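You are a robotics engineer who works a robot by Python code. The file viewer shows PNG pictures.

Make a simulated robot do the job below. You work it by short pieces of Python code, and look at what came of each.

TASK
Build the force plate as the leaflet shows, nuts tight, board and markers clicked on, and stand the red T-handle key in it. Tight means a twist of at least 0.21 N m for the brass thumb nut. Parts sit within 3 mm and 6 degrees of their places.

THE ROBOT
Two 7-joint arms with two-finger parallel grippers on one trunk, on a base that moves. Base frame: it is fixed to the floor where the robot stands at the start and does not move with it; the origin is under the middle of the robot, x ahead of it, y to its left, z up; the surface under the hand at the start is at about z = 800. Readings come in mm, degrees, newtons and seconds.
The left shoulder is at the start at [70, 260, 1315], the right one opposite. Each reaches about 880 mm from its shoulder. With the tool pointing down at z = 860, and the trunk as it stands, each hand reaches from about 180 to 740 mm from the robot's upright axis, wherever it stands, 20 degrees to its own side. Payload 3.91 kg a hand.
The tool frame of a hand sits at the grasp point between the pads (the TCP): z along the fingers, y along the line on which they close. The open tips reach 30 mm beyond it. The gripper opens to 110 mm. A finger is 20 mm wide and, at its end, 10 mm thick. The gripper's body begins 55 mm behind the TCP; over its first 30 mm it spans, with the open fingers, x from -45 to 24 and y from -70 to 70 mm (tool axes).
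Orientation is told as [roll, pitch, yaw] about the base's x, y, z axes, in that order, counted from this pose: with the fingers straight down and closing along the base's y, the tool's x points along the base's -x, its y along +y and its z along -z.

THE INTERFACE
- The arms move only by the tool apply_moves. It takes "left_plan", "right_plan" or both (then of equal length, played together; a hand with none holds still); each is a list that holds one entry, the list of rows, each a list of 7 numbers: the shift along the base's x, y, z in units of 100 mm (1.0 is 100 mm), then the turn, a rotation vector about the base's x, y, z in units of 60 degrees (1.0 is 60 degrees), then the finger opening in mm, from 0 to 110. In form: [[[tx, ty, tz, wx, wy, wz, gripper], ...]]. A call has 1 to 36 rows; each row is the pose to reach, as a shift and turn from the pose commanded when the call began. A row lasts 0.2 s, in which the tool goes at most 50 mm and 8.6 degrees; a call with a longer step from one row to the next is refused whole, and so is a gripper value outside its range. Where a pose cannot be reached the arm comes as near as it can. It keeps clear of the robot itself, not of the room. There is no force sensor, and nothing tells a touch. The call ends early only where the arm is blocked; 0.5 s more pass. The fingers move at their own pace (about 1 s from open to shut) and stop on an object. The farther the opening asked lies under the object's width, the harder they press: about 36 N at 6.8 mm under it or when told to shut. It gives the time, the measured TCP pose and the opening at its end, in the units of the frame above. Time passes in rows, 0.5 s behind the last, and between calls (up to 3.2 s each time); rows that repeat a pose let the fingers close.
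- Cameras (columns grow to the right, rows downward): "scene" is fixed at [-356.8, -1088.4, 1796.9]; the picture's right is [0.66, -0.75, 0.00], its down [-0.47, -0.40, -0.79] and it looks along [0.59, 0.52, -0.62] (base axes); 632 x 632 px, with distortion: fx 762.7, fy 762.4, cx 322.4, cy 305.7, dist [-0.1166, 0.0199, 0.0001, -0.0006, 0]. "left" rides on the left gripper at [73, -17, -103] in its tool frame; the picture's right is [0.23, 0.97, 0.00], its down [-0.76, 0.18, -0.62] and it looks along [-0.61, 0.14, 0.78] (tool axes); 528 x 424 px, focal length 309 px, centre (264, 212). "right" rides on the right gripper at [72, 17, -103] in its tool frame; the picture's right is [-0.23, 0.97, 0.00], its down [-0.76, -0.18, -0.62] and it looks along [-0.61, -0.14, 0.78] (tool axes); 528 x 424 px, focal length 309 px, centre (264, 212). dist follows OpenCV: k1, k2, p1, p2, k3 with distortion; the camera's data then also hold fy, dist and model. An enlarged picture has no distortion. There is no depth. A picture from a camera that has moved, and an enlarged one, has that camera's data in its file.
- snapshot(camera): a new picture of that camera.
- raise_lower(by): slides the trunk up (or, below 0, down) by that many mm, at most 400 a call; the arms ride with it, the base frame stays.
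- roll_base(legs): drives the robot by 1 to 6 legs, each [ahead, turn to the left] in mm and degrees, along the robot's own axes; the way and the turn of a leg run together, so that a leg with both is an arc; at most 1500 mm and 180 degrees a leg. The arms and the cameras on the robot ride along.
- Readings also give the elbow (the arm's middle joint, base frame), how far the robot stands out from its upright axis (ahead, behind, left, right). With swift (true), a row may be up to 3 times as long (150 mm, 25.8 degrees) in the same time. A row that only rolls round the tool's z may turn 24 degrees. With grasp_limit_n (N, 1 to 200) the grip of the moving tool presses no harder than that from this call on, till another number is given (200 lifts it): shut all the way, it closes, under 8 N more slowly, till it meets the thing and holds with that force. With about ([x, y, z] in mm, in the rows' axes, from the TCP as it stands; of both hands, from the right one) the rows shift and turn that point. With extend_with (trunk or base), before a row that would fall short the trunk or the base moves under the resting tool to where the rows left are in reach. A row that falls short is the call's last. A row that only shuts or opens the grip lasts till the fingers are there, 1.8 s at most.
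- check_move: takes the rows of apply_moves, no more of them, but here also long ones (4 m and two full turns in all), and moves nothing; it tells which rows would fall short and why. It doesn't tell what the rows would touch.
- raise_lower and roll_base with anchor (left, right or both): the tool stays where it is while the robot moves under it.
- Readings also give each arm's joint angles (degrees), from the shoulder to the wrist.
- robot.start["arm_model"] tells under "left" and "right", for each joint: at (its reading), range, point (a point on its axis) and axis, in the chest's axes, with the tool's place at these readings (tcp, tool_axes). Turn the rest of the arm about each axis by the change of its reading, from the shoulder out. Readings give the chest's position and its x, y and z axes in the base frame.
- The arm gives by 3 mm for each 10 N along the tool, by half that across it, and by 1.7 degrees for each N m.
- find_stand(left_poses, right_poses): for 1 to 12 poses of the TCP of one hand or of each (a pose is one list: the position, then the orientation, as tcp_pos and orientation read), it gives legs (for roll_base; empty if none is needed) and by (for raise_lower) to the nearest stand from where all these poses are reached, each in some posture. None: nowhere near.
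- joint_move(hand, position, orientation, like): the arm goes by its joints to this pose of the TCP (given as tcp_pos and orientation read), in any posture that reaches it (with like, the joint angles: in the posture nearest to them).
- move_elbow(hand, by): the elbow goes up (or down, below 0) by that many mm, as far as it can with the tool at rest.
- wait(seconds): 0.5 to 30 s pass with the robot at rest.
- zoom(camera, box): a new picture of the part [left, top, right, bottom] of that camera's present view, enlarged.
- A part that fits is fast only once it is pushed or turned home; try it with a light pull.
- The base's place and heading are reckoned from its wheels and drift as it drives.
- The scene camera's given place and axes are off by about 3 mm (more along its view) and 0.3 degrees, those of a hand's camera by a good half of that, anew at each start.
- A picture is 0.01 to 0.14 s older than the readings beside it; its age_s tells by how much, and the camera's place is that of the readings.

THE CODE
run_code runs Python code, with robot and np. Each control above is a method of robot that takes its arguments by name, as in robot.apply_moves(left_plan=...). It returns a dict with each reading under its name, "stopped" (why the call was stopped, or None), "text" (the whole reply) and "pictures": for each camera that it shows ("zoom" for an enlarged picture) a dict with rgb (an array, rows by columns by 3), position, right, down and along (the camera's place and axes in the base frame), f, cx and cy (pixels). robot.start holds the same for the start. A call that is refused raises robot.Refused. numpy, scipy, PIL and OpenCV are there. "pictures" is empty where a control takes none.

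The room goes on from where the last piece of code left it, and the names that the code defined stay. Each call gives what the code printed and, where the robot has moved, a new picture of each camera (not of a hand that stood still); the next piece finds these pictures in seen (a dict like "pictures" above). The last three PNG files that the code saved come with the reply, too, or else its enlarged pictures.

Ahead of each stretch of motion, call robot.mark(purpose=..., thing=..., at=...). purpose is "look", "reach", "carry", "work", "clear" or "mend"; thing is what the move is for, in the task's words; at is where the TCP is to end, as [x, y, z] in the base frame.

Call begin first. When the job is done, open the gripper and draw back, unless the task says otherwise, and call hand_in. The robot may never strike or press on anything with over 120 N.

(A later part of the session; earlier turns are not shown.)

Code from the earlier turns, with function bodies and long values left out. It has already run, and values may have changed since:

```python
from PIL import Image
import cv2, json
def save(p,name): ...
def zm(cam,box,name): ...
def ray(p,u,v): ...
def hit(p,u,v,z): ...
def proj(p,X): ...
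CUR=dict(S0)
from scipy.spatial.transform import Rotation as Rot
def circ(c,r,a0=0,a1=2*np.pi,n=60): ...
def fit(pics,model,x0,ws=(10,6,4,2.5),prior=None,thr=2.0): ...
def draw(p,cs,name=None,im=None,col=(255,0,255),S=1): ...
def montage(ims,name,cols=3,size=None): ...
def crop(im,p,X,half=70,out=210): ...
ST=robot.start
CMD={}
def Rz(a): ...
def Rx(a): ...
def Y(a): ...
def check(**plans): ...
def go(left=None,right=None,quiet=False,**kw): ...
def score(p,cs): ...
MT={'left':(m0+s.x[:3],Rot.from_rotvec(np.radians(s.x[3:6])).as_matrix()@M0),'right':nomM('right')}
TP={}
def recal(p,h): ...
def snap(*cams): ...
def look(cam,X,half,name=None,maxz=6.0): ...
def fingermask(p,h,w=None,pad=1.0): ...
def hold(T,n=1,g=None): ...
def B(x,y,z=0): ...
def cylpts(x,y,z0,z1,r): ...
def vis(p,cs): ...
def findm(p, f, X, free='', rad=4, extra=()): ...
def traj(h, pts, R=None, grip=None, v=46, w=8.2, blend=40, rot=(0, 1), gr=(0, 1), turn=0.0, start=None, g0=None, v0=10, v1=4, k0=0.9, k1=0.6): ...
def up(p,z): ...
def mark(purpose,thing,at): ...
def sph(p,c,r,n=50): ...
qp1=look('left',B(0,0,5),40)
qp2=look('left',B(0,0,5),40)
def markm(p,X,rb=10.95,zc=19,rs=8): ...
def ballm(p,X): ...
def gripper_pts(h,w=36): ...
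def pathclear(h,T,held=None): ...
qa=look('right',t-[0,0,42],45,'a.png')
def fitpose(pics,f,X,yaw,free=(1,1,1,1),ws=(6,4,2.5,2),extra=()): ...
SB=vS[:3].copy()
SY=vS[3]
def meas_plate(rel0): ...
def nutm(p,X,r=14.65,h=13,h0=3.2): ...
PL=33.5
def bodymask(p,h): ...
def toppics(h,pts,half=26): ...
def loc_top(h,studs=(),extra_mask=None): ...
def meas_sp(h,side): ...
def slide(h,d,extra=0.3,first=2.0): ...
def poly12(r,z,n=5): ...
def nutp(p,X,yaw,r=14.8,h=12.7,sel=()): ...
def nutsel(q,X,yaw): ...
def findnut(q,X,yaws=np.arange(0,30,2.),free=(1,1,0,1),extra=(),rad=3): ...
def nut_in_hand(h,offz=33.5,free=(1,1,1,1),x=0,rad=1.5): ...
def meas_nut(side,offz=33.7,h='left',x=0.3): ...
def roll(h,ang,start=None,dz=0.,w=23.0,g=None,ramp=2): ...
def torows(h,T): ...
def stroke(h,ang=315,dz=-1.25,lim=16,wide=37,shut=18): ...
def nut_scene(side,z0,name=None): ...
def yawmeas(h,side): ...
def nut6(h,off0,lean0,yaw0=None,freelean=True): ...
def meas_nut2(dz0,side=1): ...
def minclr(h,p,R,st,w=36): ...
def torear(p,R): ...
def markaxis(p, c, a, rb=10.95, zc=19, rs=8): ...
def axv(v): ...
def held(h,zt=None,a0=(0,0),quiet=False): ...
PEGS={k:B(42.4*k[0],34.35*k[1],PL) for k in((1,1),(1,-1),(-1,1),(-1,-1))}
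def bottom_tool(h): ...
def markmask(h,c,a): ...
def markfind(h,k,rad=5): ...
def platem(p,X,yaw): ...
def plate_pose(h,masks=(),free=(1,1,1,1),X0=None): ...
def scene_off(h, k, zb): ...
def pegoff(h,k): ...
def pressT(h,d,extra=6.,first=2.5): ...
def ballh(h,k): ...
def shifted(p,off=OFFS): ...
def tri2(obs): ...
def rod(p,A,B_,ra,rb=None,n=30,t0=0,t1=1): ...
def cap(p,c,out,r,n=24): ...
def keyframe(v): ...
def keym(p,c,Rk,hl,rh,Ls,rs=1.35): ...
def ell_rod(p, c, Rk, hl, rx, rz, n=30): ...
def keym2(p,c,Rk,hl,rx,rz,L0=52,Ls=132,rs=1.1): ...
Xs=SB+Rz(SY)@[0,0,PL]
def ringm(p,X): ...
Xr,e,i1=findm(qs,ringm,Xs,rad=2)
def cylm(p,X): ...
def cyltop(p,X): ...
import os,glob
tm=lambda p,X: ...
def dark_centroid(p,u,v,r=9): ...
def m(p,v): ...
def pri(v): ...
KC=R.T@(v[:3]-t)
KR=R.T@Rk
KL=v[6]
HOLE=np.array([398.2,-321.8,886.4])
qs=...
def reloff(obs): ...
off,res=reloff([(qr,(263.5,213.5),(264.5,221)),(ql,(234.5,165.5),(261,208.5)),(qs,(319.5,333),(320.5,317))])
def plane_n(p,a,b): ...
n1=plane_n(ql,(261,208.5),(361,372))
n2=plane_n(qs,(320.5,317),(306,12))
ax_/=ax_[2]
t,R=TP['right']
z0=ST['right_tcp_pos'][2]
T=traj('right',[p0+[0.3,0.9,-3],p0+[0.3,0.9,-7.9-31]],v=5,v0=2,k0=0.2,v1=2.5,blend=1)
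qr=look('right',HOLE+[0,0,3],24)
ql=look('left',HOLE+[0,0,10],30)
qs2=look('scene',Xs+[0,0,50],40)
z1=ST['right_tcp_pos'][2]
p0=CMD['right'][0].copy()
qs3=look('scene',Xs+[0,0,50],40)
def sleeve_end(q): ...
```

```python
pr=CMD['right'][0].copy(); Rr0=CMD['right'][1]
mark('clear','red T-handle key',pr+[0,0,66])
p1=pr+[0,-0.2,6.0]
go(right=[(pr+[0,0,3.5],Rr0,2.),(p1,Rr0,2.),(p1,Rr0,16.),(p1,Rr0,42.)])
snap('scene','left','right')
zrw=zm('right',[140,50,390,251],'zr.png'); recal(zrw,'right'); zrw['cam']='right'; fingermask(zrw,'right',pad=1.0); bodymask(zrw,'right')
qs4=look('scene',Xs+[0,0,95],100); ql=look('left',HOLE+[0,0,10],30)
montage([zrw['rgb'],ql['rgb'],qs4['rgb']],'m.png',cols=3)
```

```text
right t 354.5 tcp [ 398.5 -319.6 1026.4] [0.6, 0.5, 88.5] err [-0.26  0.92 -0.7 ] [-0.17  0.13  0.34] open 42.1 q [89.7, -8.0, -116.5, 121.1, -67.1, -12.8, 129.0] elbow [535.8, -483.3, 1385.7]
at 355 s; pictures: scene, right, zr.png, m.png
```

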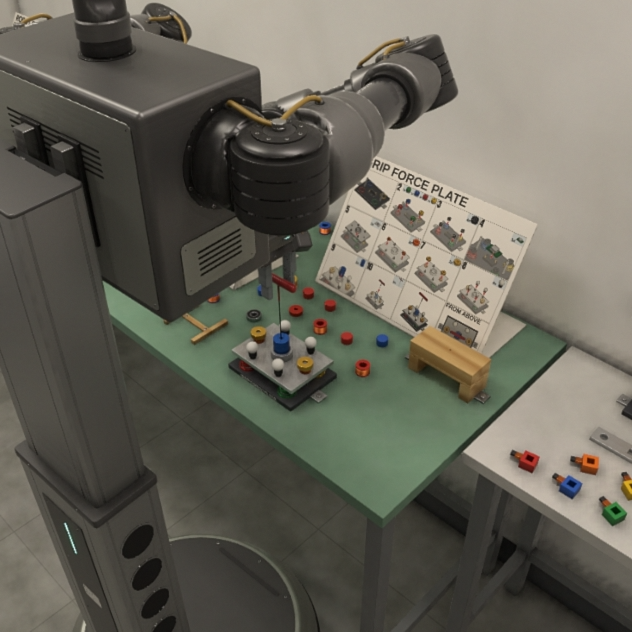

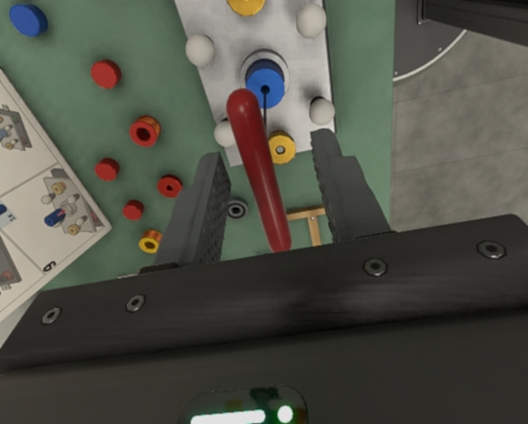

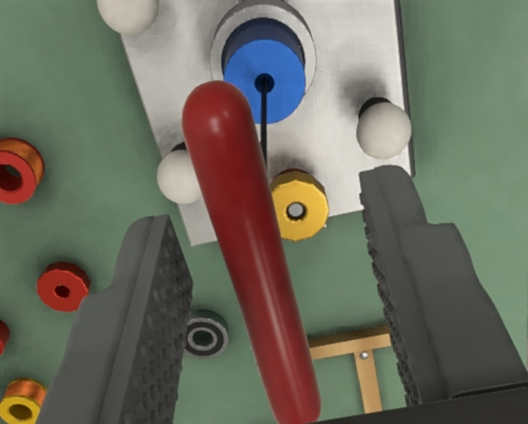

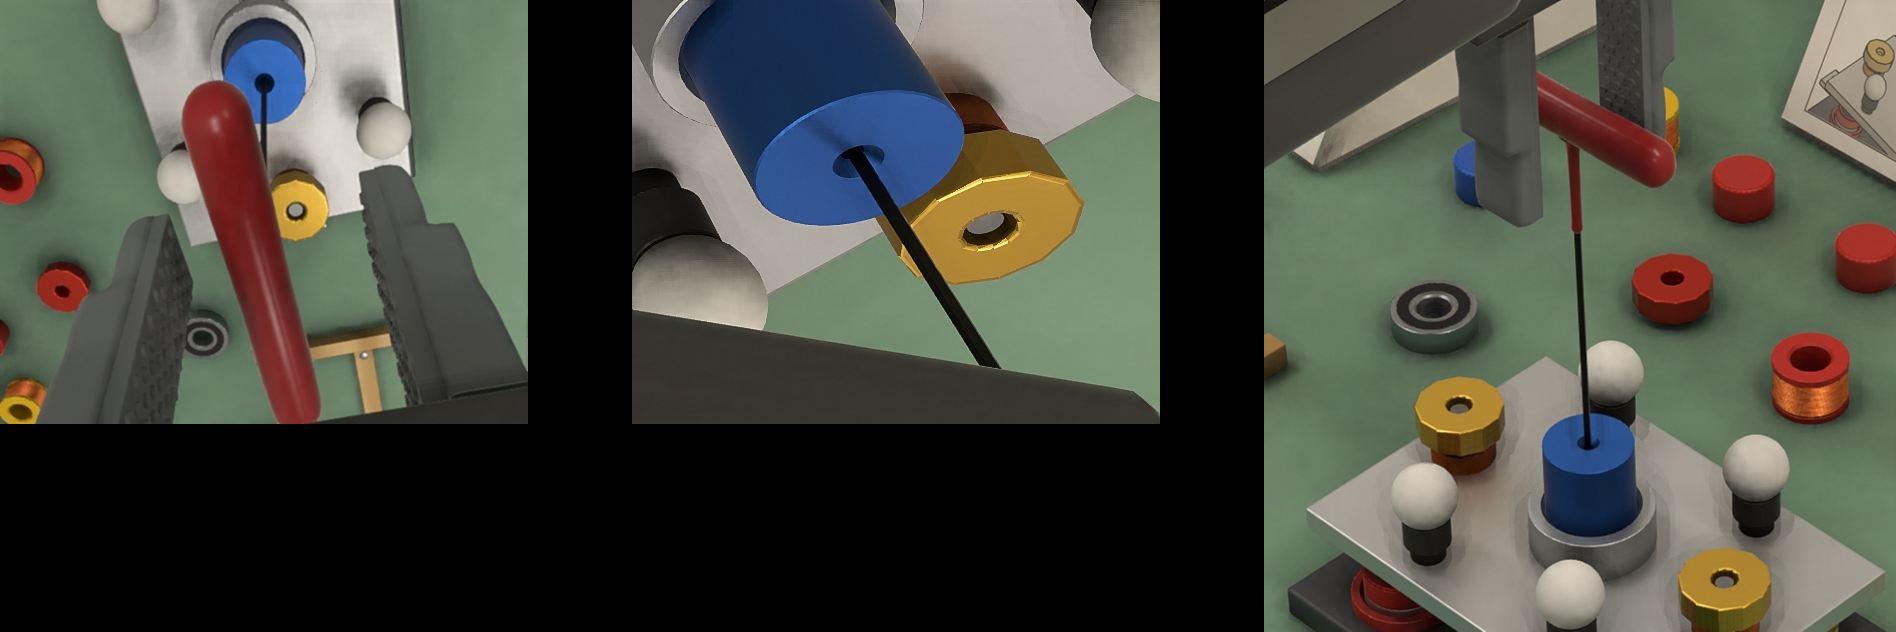

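```python
t,R=TP['right']; vt,ims=plate_pose('right',[cylpts(398.3,-321,858,887,16),sph(CUR['right'],t+[0,-33,-12],10),sph(CUR['right'],t+[0,-15,-12],10)])
def keyfit(p,c0,rv0):
    mm=lambda p,v:keym2(p,v[:3],keyframe(v),36.15,6.1,7.95,95,126)
    best=max((score(p,mm(p,np.r_[c0+[a,b_,0],rv0])[:4]),a,b_) for a in np.arange(-6,6.1,.5) for b_ in np.arange(-6,6.1,.5)); v0=np.r_[c0+[best[1],best[2],0],rv0]
    hole=hit(p,264.5,83.5,vt[2]+42)
    def pri(v): 
        Rk=keyframe(v); s_=(v[2]-hole[2])/Rk[2,2]; return np.r_[(v-v0)*0.05,((v[:3]-Rk[:,2]*s_)-hole)[:2]*2]
    v,e=fit([p],mm,v0,ws=(6,4,2.5,1.5),prior=pri); return v,e,draw(p,vis(p,mm(p,v)))
v,e,i=keyfit(zrw,t+R@KC,np.array([0,0,-1.5])); Rk=keyframe(v)
print(v,e,'lean',np.degrees(np.arccos(Rk[2,2])),'handle yaw - plate',np.degrees(np.arctan2(-Rk[0,1],Rk[1,1]))-vt[3],'tip - plate centre',v[:3]-Rk[:,2]*KL-vt[:3])
montage([i],'m.png',cols=1)
pr=CMD['right'][0].copy(); TR=traj('right',[up(pr,1095),[405,-480,1110]],blend=22,v=30,v0=6,k0=0.4); print(check(right=TR),[p.round().tolist() for p,_,_ in TR])
```

```text
plate [ 398.25 -321.28  843.79   -1.74] (0.48, 190)
[ 400.91 -318.11 1012.79   -1.4     1.15   -1.59] (0.43, 107) lean 1.8131809339948557 handle yaw - plate 0.16040544858092232 tip - plate centre [-0.65 -0.75  7.15]
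right hand would fall short: row 11, 12 (row 11: joint 3, 4 at its end (1 is at the shoulder); short by 10.0 mm and 0.0 degrees; the last pose is in reach with the trunk moved by -250.0 mm; with extend_with the robot looks for a place from which the rows are in reach) [[399.0, -321.0, 1034.0], [399.0, -321.0, 1044.0], [399.0, -321.0, 1059.0], [399.0, -321.0, 1080.0], [400.0, -340.0, 1097.0], [401.0, -369.0, 1100.0], [402.0, -397.0, 1102.0], [403.0, -425.0, 1105.0], [404.0, -451.0, 1107.0], [404.0, -466.0, 1109.0], [405.0, -475.0, 1110.0], [405.0, -480.0, 1110.0]]
at 355 s; pictures: scene, m.png
```

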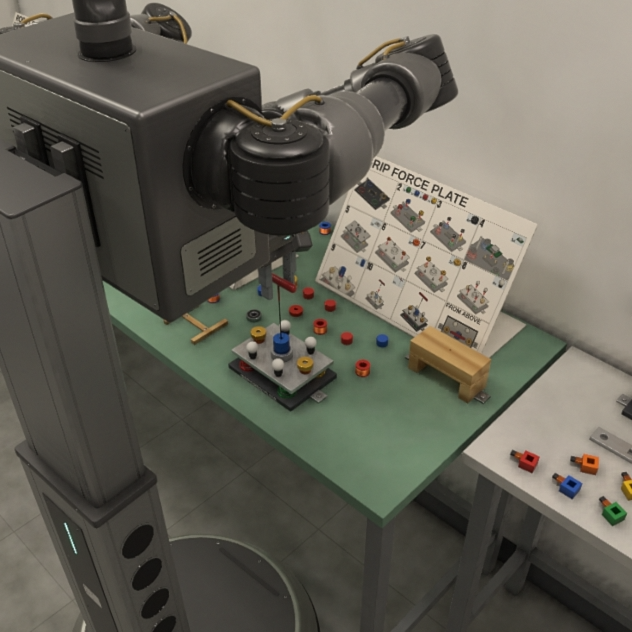

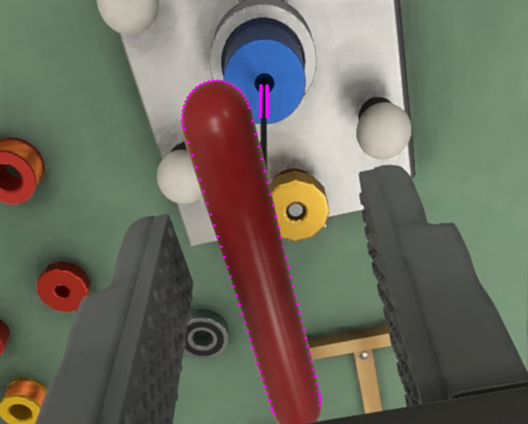

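```python
TR=traj('right',[up(pr,1088),[480,-500,1085]],blend=20,v=30,v0=6,k0=0.4); msg=check(right=TR); print(msg)
if msg.startswith('every row'):
    mark('clear','red T-handle key',[480,-500,1085]); go(right=TR)
    snap('scene','left','right')
    a=look('scene',Xs+[0,0,70],135); b=look('scene',[720,-390,930],230); c=look('left',B(0,0,PL),110)
    save(a,'f1.png'); save(b,'f2.png'); save(c,'f3.png')
```

```text
every row is in reach
right t 357.6 tcp [ 480.1 -501.2 1083.9] [0.6, 0.5, 88.4] err [ 0.1 -1.2 -1.1] [-0.17  0.13  0.24] open 42.1 q [98.9, 27.0, -116.8, 131.0, -67.9, -7.8, 103.1] elbow [519.8, -709.5, 1443.9]
at 358 s; pictures: scene, right, f1.png, f2.png, f3.png
```

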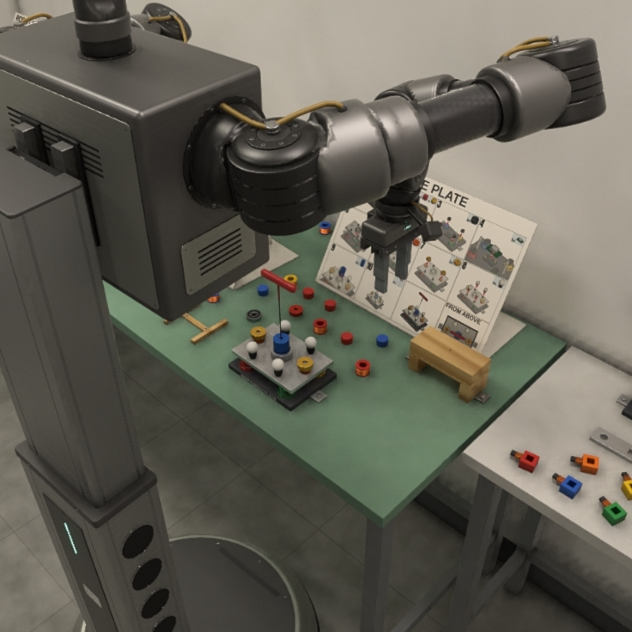

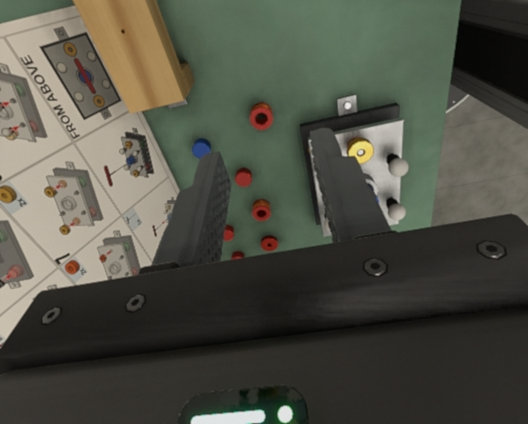

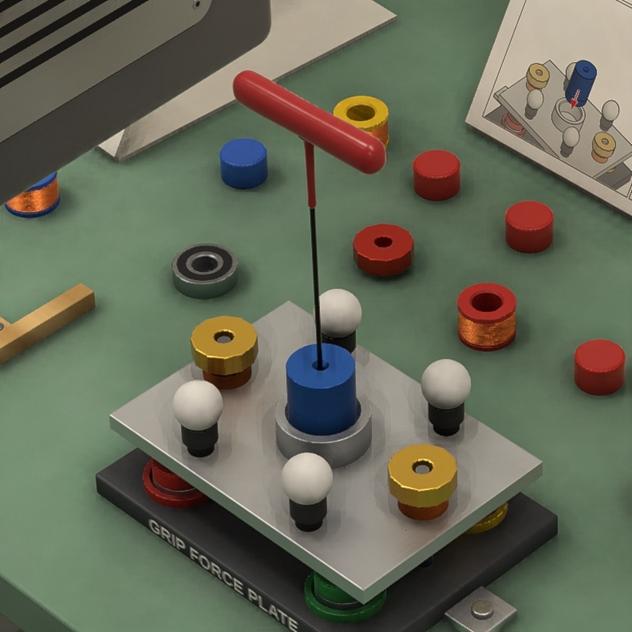

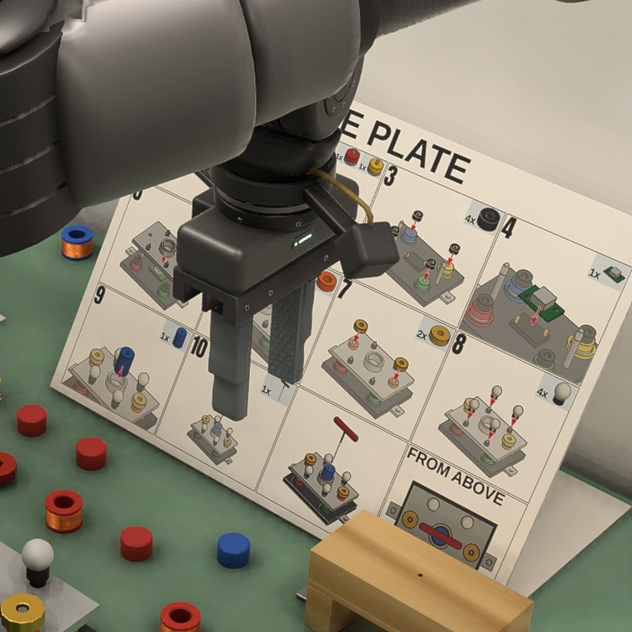

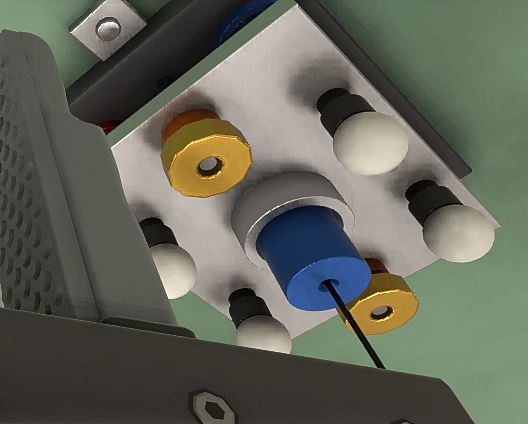

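```python
qs=look('scene',Xs+[0,0,25],60)
Xr1,e,_=findm(qs,ringm,Xr,rad=1.5)
for k in PEGS:
    X=Xr1+Rz(SY+0.3)@[42.4*k[0],34.35*k[1],6]
    v,e,_=fitpose([qs],lambda p,X_,y:ballm(p,X_),X,0,(0,0,1,0),ws=(4,3,2)); print(k,'ball above its seat',round(v[2]-X[2],2),e)
v,e,_=fitpose([qs],lambda p,X_,y:[circ(X_+[0,0,41.7],15,n=80)],Xr1,0,(0,0,1,0),ws=(4,3,2)); print('cylinder',round(v[2]-Xr1[2],2),e)
a2=look('scene',Xs+[0,0,110],80); mm=lambda p,v:keym2(p,np.r_[v[:2],Xr1[2]+170],Rot.from_rotvec(np.radians(v[2:5])).as_matrix(),36.15,6.1,7.95,52,126)
v0=np.array([Xr1[0]+2.7,Xr1[1]+3.2,-1.4,1.15,-2.0]); v,e=fit([a2],mm,v0,ws=(8,5,3,2),prior=lambda v:(v-v0)*np.array([.05,.05,1,1,.02])); print('key',v-[Xr1[0],Xr1[1],0,0,0],e)
s0=robot.start['pictures']['scene']['rgb']
montage([cv2.resize(s0[180:480,130:600],None,fx=1.6,fy=1.6),cv2.resize(CUR['scene']['rgb'][180:480,130:600],None,fx=1.6,fy=1.6)],'m.png',cols=2)
```

```text
(1, 1) ball above its seat 1.37 (0.72, 24)
(1, -1) ball above its seat 0.03 (0.19, 40)
(-1, 1) ball above its seat 0.55 (0.37, 35)
(-1, -1) ball above its seat 0.42 (0.24, 40)
cylinder 0.16 (0.44, 63)
key [ 2.75  3.95 -1.41  1.06 -2.06] (0.33, 128)
at 358 s; pictures: m.png
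```

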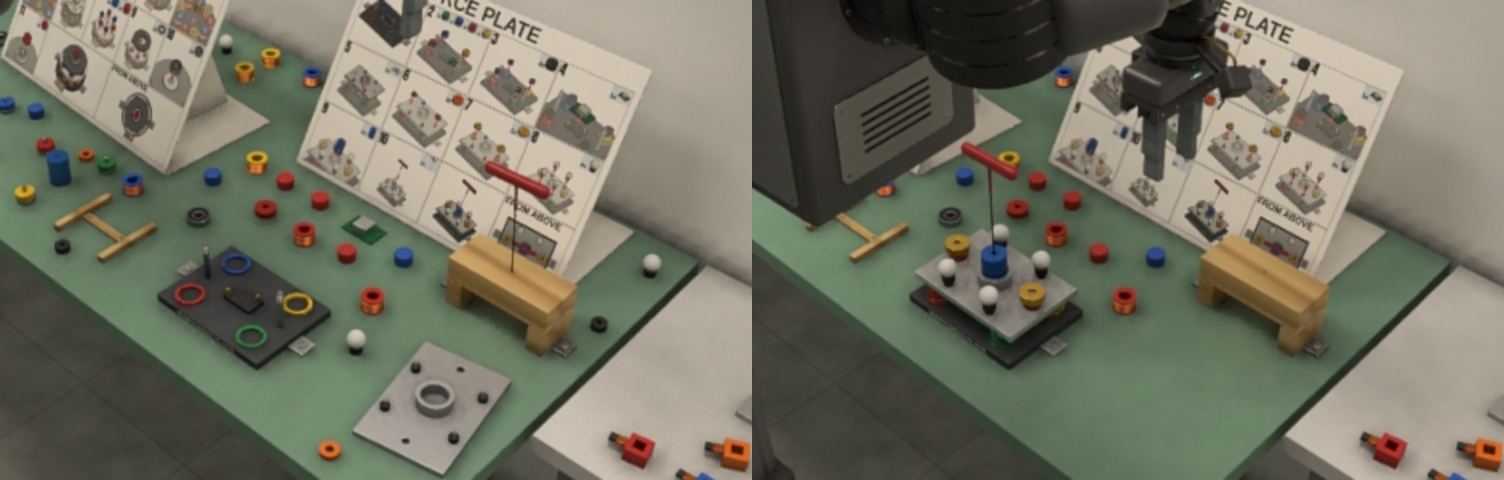

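```python
vt,ims=plate_pose('left',[cylpts(398,-322,858,930,16)]); out=[]
for k in((1,1),(1,-1)):
    X=vt[:3]+Rz(vt[3])@[42.4*k[0],34.35*k[1],6]; q=look('left',X+[0,0,10],22)
    def mk(p,X_,y):
        ph=np.arctan2(p['position'][1]-X_[1],p['position'][0]-X_[0]); return markm(p,X_)
    def bs(p,X_):
        ph=np.arctan2(p['position'][1]-X_[1],p['position'][0]-X_[0]); return [circ(X_,6,ph-1.45,ph+1.45,30)]
    Xb,eb,_=findm(q,bs,X-[0,0,6],rad=1.5)
    v,e,im=fitpose([q],mk,Xb+[0,0,6],0,(0,0,1,0),ws=(6,4,3,2)); print(k,'peg',Xb-X+[0,0,6],eb,'marker above seat',round(v[2]-Xb[2]-6,2),e); out+=[q['rgb'],im[0]]
montage(out,'m.png',cols=2)
```

```text
plate [ 397.13 -323.79  841.87   -1.78] (0.3, 281)
(1, 1) peg [-0.1 -0.2  0. ] (0.16, 26) marker above seat 1.4 (0.6, 40)
(1, -1) peg [-0.06  0.22  0.  ] (0.14, 27) marker above seat 0.08 (0.44, 50)
at 358 s; pictures: m.png
```

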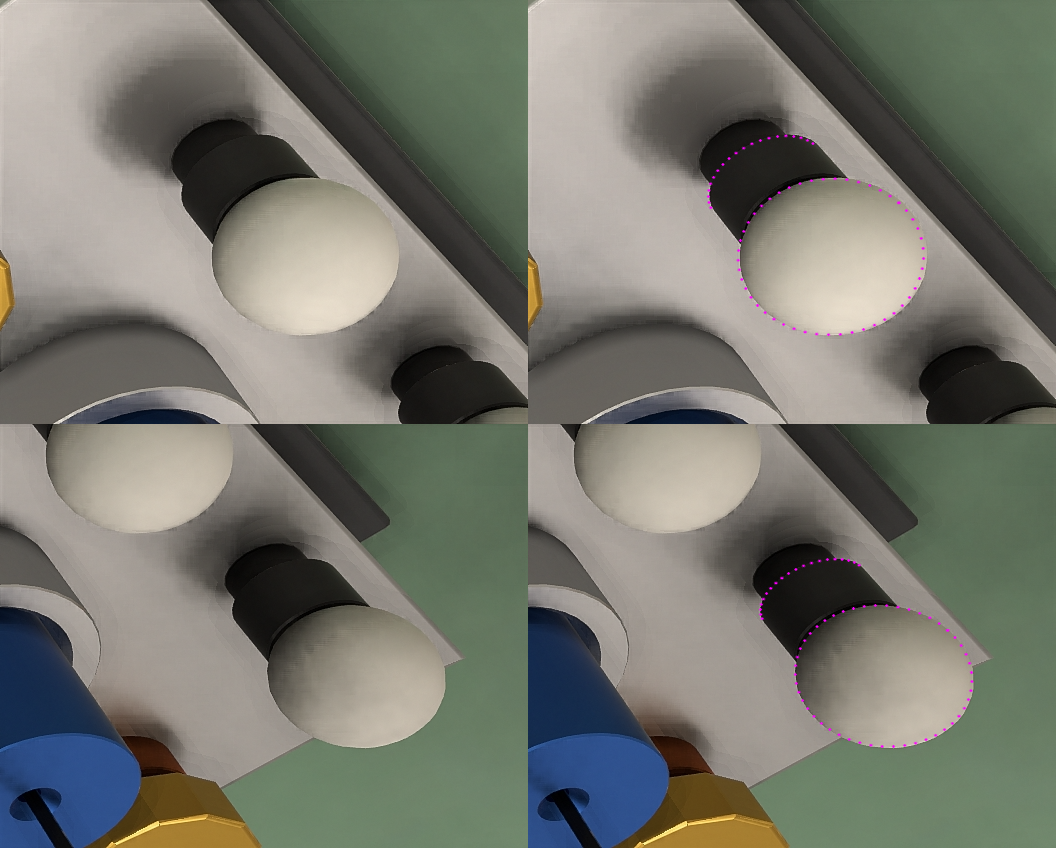

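```python
out=[];out2=[]
for k in PEGS:
    Xk=SB+Rz(SY)@[42.4*k[0],34.35*k[1],PL]; q=look('scene',Xk+[0,0,15],40); out.append(crop(q['rgb'],q,Xk+[0,0,15],90,424))
    Xl=vt[:3]+Rz(vt[3])@[42.4*k[0],34.35*k[1],0]; ql=bodymask(fingermask(look('left',Xl+[0,0,16],22),'left'),'left'); ql['L']=1
    Xsn=Xr1+Rz(SY+0.3)@[42.4*k[0],34.35*k[1],0]
    Xb,eb,_=findm(ql,bs,Xl,rad=1.5)
    if k!=(1,1): Xsn,es,_=findm(q,bs,Xsn,rad=1.0)
    mm=lambda p,v:[sph(p,(Xb if p.get('L') else Xsn)+v+[0,0,25],10.95,90)]
    v,e=fit([q,ql],mm,np.array([0,0,0.5]),ws=(6,4,3,2),prior=lambda v:v*0.05,thr=1.0); print(k,'ball off its place',v,e,Xb-Xl,eb); out2.append(crop(draw(q,mm(q,v)),q,Xk+[0,0,15],90,424))
montage(out+out2,'m.png',cols=4)
```

```text
(1, 1) ball off its place [ 0.3  -0.21  1.53] (0.4, 134) [-0.1 -0.2  0. ] (0.14, 26)
(1, -1) ball off its place [-0.05 -0.14  0.22] (0.25, 142) [-0.06  0.23  0.  ] (0.13, 27)
(-1, 1) ball off its place [-0.03 -0.2   0.25] (0.23, 81) [ 0.77 -2.04  0.  ] (0.15, 7)
(-1, -1) ball off its place [ 0.06 -0.11  0.11] (0.28, 99) [-0.01  0.23  0.  ] (0.12, 28)
at 358 s; pictures: m.png
```

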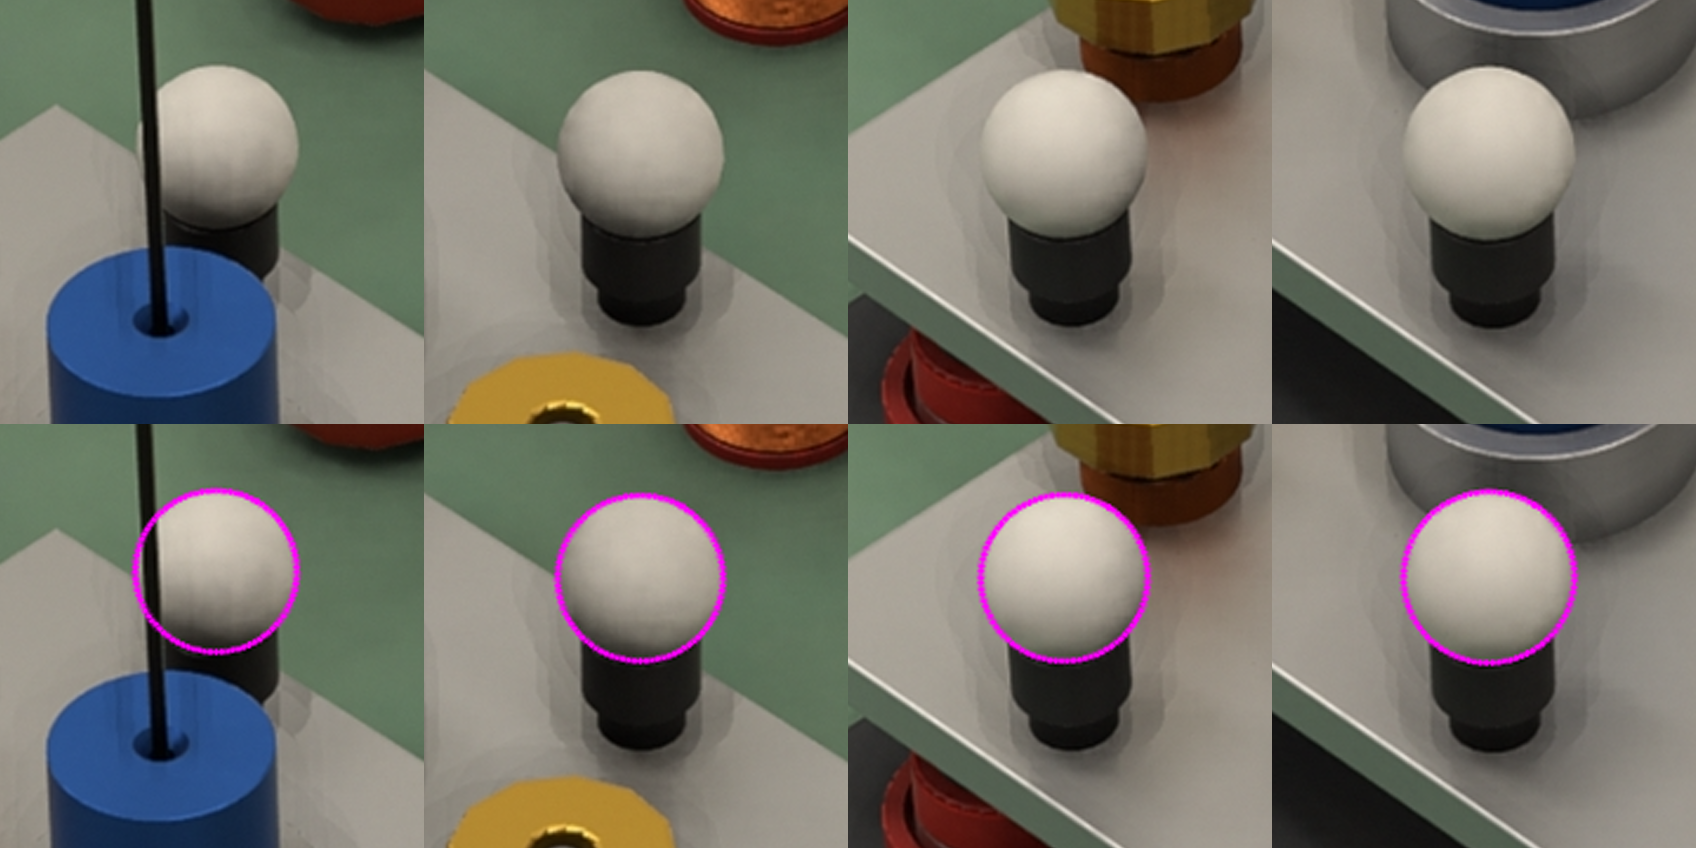

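```python
found=[]
def scan(name,o,depth=0):
    if isinstance(o,dict):
        if 'rgb' in o and 'position' in o: found.append((name,o)); return
        if depth<2:
            for k,v_ in list(o.items()): scan(f'{name}[{k}]',v_,depth+1)
    elif isinstance(o,(list,tuple)) and depth<2 and len(o)<40:
        for k,v_ in enumerate(o): scan(f'{name}[{k}]',v_,depth+1)
for k,v_ in list(globals().items()):
    if k not in('found','__builtins__'): scan(k,v_)
seenid=set(); cand=[]
for n,p in found:
    if id(p['rgb']) in seenid: continue
    seenid.add(id(p['rgb']))
    X=np.array([399,-324,822.]); dd=(X-np.array(p['position']))@np.array(p['along'])
    if dd<=0: continue
    u=proj(p,X)[0]; H_,W_=p['rgb'].shape[:2]
    if 0<u[0]<W_ and 0<u[1]<H_: cand.append((n,p))
print(len(found),[n for n,p in cand])
ims=[]
for n,p in cand[:48]:
    i=cv2.resize(np.ascontiguousarray(p['rgb']),(200,180),interpolation=cv2.INTER_AREA); cv2.putText(i,n,(3,14),0,0.5,(255,255,0),1); ims.append(i)
montage(ims,'m.png',cols=8)
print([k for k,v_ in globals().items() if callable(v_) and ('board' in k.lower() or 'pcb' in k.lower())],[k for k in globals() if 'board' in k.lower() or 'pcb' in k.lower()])
```

```text
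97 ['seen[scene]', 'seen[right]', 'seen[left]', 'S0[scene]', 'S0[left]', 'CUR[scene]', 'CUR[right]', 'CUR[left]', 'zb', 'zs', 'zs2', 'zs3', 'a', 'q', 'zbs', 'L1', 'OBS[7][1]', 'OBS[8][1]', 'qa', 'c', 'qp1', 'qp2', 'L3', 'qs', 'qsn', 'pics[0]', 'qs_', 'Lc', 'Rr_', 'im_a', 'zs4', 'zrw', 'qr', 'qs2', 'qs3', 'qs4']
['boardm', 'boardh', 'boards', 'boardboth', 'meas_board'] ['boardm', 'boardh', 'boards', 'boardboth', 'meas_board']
at 358 s; pictures: m.png
```

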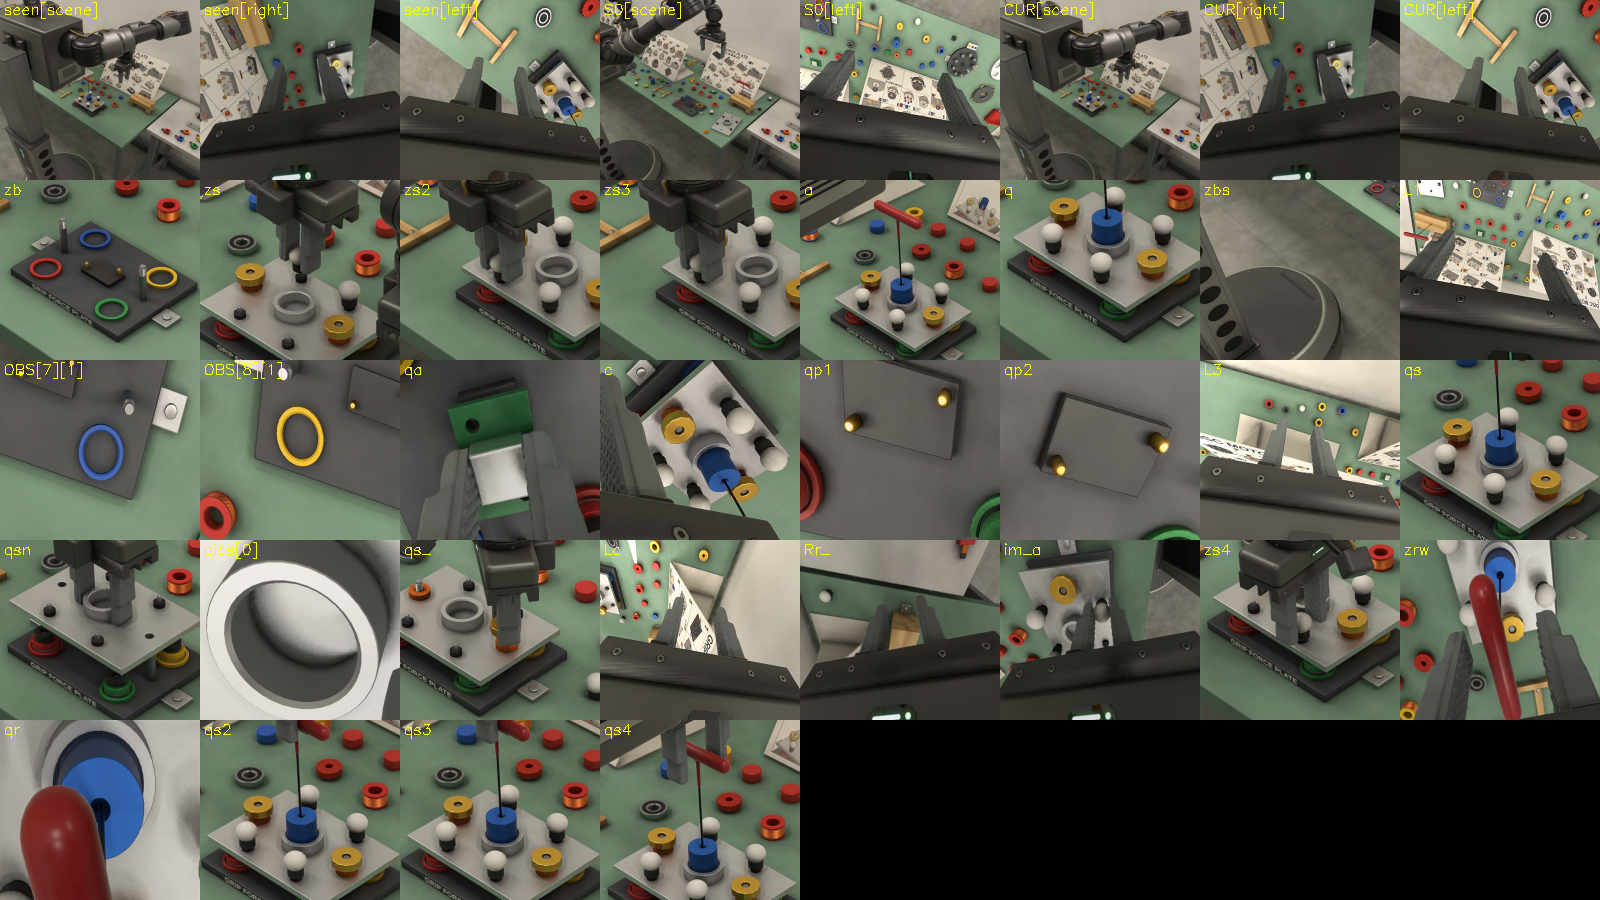

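```python
fs=sorted(glob.glob('*.png'),key=os.path.getmtime); print(fs)
ims=[]
for f in fs:
    i=np.array(Image.open(f).convert('RGB')); s_=min(400/i.shape[1],300/i.shape[0]); i=cv2.resize(i,None,fx=s_,fy=s_,interpolation=cv2.INTER_AREA); cv2.putText(i,f,(3,14),0,0.5,(255,255,0),1); ims.append(i)
montage(ims,'m.png',cols=4)
```

```text
['c.png', 'b.png', 'a.png', 'ym.png', 'zl.png', 'zs.png', 'zs2.png', 'zk.png', 'zt.png', 'zr.png', 'f1.png', 'f2.png', 'f3.png', 'm.png']
at 358 s; pictures: m.png
```

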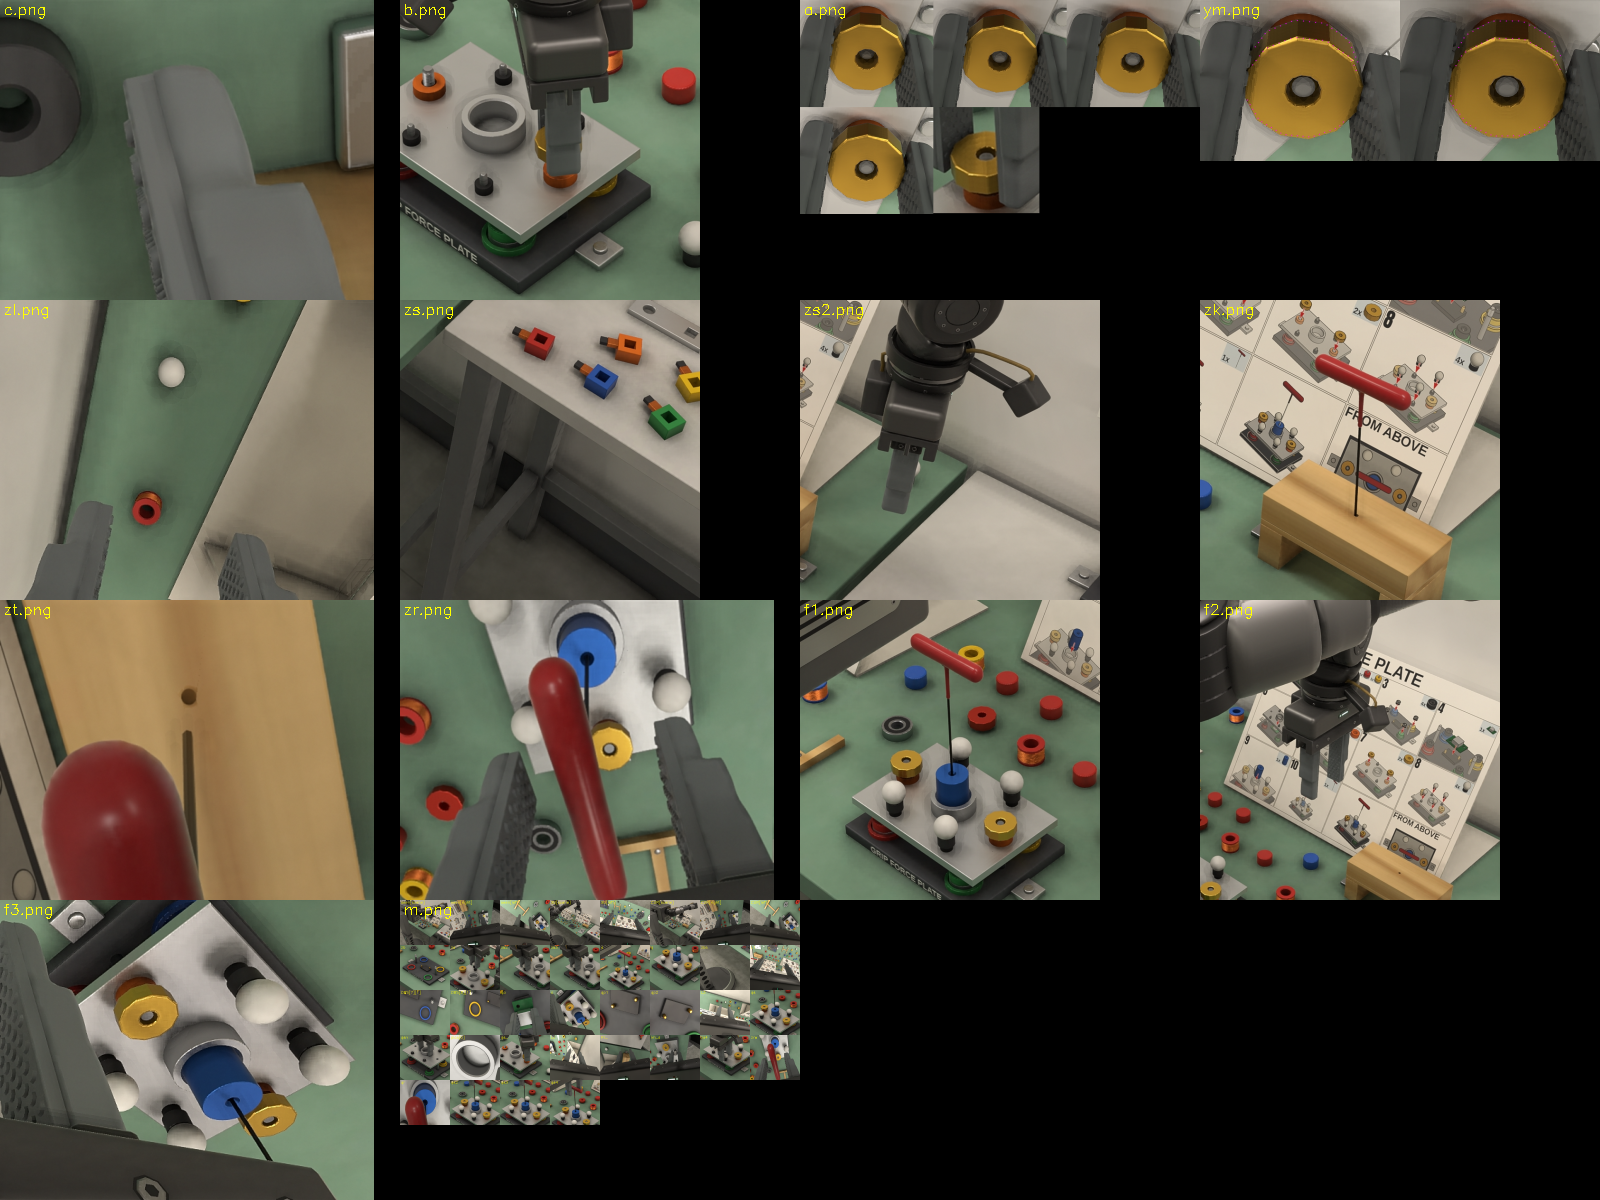

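```python
RL=Rx(-30)@Y(268); print(RL[:,2]); pL=np.array([425,-158,858.]); cam=pL+RL@MT['left'][0]; print('camera',cam)
for z_ in(815.5,819): 
    y_=-322+80; print('ray height at the plate edge',z_+(cam[2]-z_)*(y_+297)/(cam[1]+297))
pl=CMD['left'][0].copy()
TL=traj('left',[[420,-140,905],pL],R=RL,grip=60,rot=(0,0.85),blend=30)
P_=np.concatenate([gripper_pts('left',g)@R_.T+p for p,R_,g in TL]); print(len(TL),pathclear('left',TL),'min y',P_[:,1].min(),'lowest',P_[:,2].min())
Rk=keyframe(np.r_[0,0,0,-1.4,1.15,-1.6]); ck=np.array([400.9,-318.1,1014.0]); RK2=Rk@Y(90); gk=ck+Rk[:,2]*12+[0.2,-0.9,0.7]
TR=traj('right',[gk+Rk[:,2]*58,gk],R=RK2,grip=36,blend=20,v=34,v0=8,k0=0.6,v1=4,rot=(0,0.6)); print([p.round().tolist() for p,_,_ in TR])
n=max(len(TL),len(TR)); print(check(left=hold(TL,n-len(TL)),right=hold(TR,n-len(TR))))
```

```text
[ 0.   -0.5  -0.87]
camera [411.06 -42.21 909.6 ]
ray height at the plate edge 835.8139985449617
ray height at the plate edge 838.5584622239421
11 {'motor': 83, 'force': 188, 'wall': 375, 'key': 351, 'stand': 318, 'table': 26} min y -187.7542160736029 lowest 826.3242938173214
[[476.0, -490.0, 1085.0], [469.0, -473.0, 1085.0], [457.0, -446.0, 1085.0], [444.0, -416.0, 1085.0], [431.0, -385.0, 1085.0], [419.0, -355.0, 1085.0], [406.0, -326.0, 1083.0], [402.0, -318.0, 1057.0], [402.0, -318.0, 1041.0], [401.0, -319.0, 1032.0], [401.0, -319.0, 1027.0]]
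every row is in reach
at 358 s; pictures: scene
```

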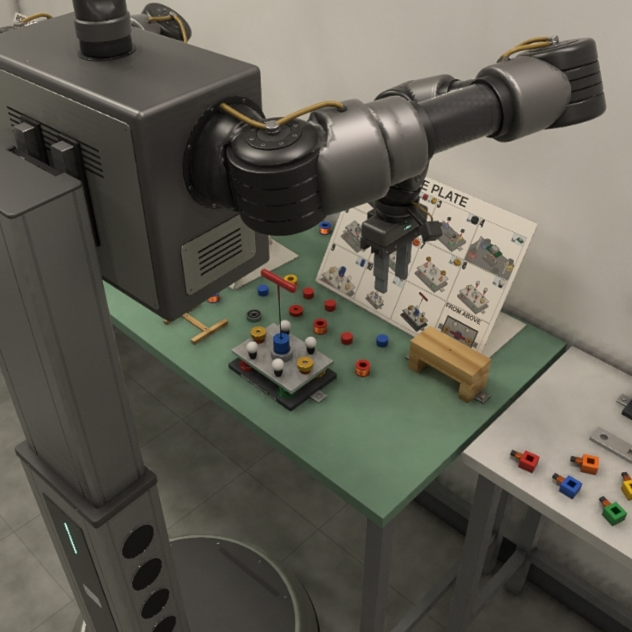

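```python
RL=Rx(-36)@Y(268); pL=np.array([425,-150,857.])
TL=traj('left',[[420,-138,905],pL],R=RL,grip=56,rot=(0,0.85),blend=30)
n=max(len(TL),len(TR)); msg=check(left=hold(TL,n-len(TL)),right=hold(TR,n-len(TR))); print(msg,pathclear('left',TL))
if msg.startswith('every row'):
    mark('look','board under the top plate',pL); go(left=TL,right=TR)
    snap('scene','left','right')
    qb=look('left',[398,-298,820],36); g_=np.clip((qb['rgb']/255.)**0.5*300,0,255).astype(np.uint8)
    zrw=zm('right',[140,50,390,251],'zr.png'); recal(zrw,'right'); zrw['cam']='right'; fingermask(zrw,'right',pad=1.0); bodymask(zrw,'right')
    montage([cv2.resize(qb['rgb'],None,fx=1.5,fy=1.5),cv2.resize(g_,None,fx=1.5,fy=1.5)],'m.png',cols=2)
```

```text
every row is in reach {'motor': 75, 'force': 190, 'wall': 374, 'key': 357, 'stand': 324, 'table': 26}
left t 360.6 tcp [ 425.5 -150.   859.2] [1.1, -35.9, -92.0] err [0.5 0.  2.2] [0.09 0.28 0.26] open 56.0 q [51.2, 43.3, -109.0, 104.4, -21.3, -11.2, 37.2] elbow [381.3, 192.4, 1204.7]
right t 360.6 tcp [ 400.  -319.  1024.6] [0.8, 1.4, 88.4] err [-1.34 -0.29 -2.09] [ 0.01 -0.33 -0.01] open 35.9 q [89.6, -8.1, -116.0, 120.2, -68.0, -11.5, 128.5] elbow [536.7, -480.4, 1382.5]
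at 361 s; pictures: scene, right, left, zr.png, m.png
```

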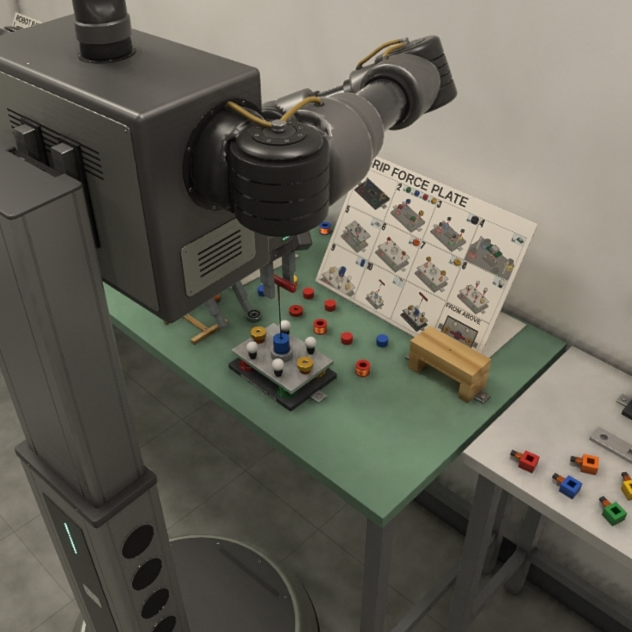

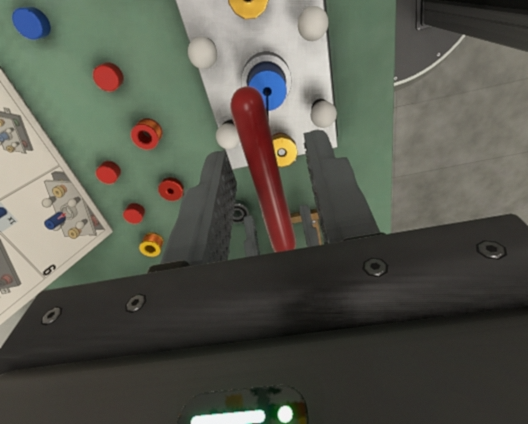

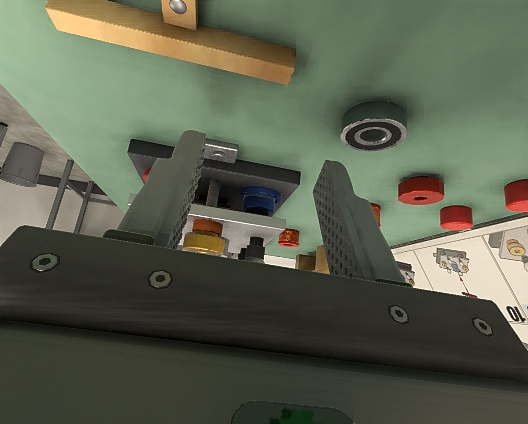

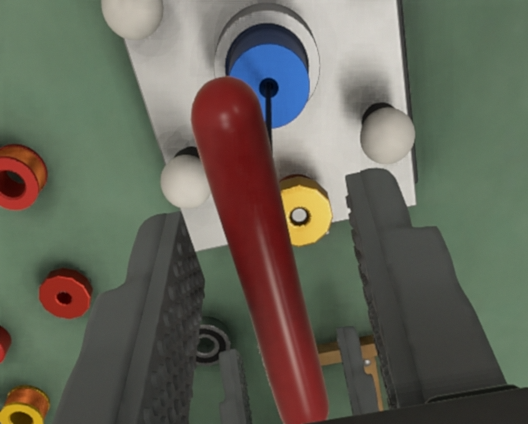

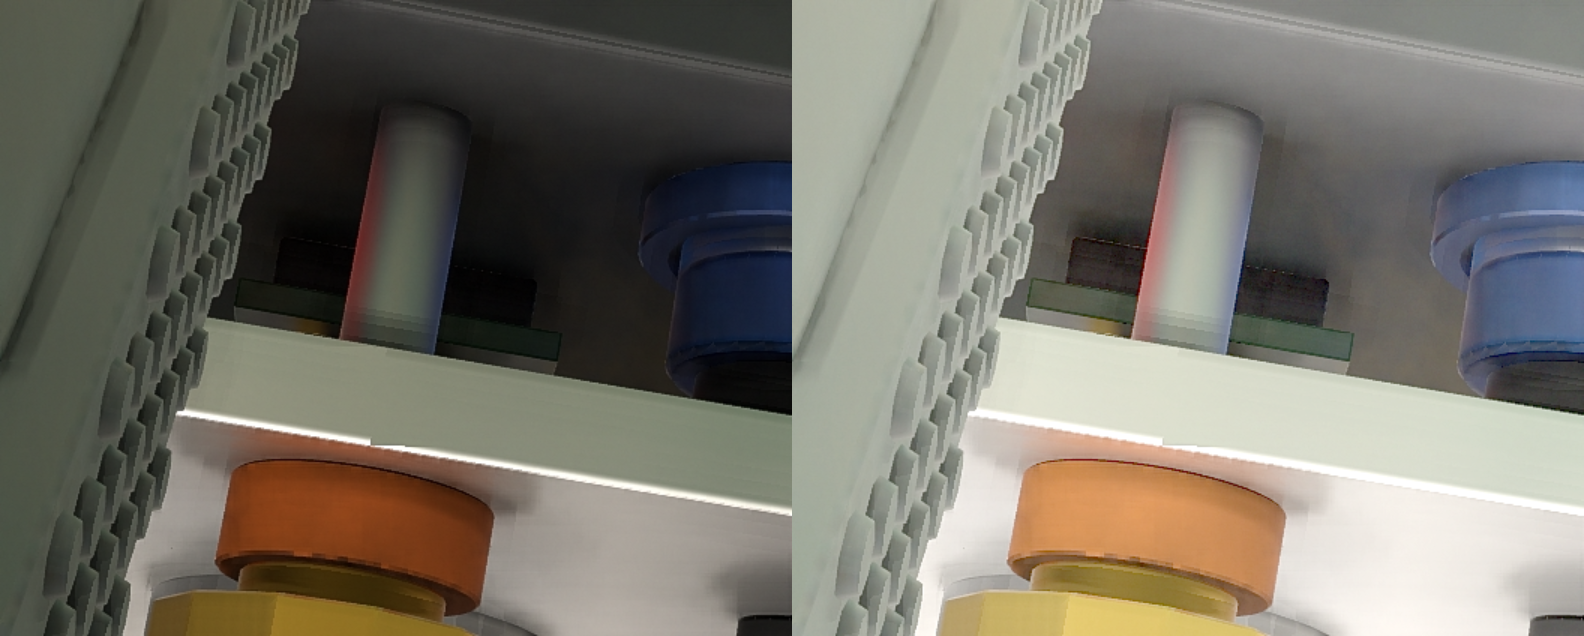

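```python
montage([qp1['rgb'],qp2['rgb'],qa['rgb']],'m.png',cols=3)
```

```text
at 361 s; pictures: m.png
```

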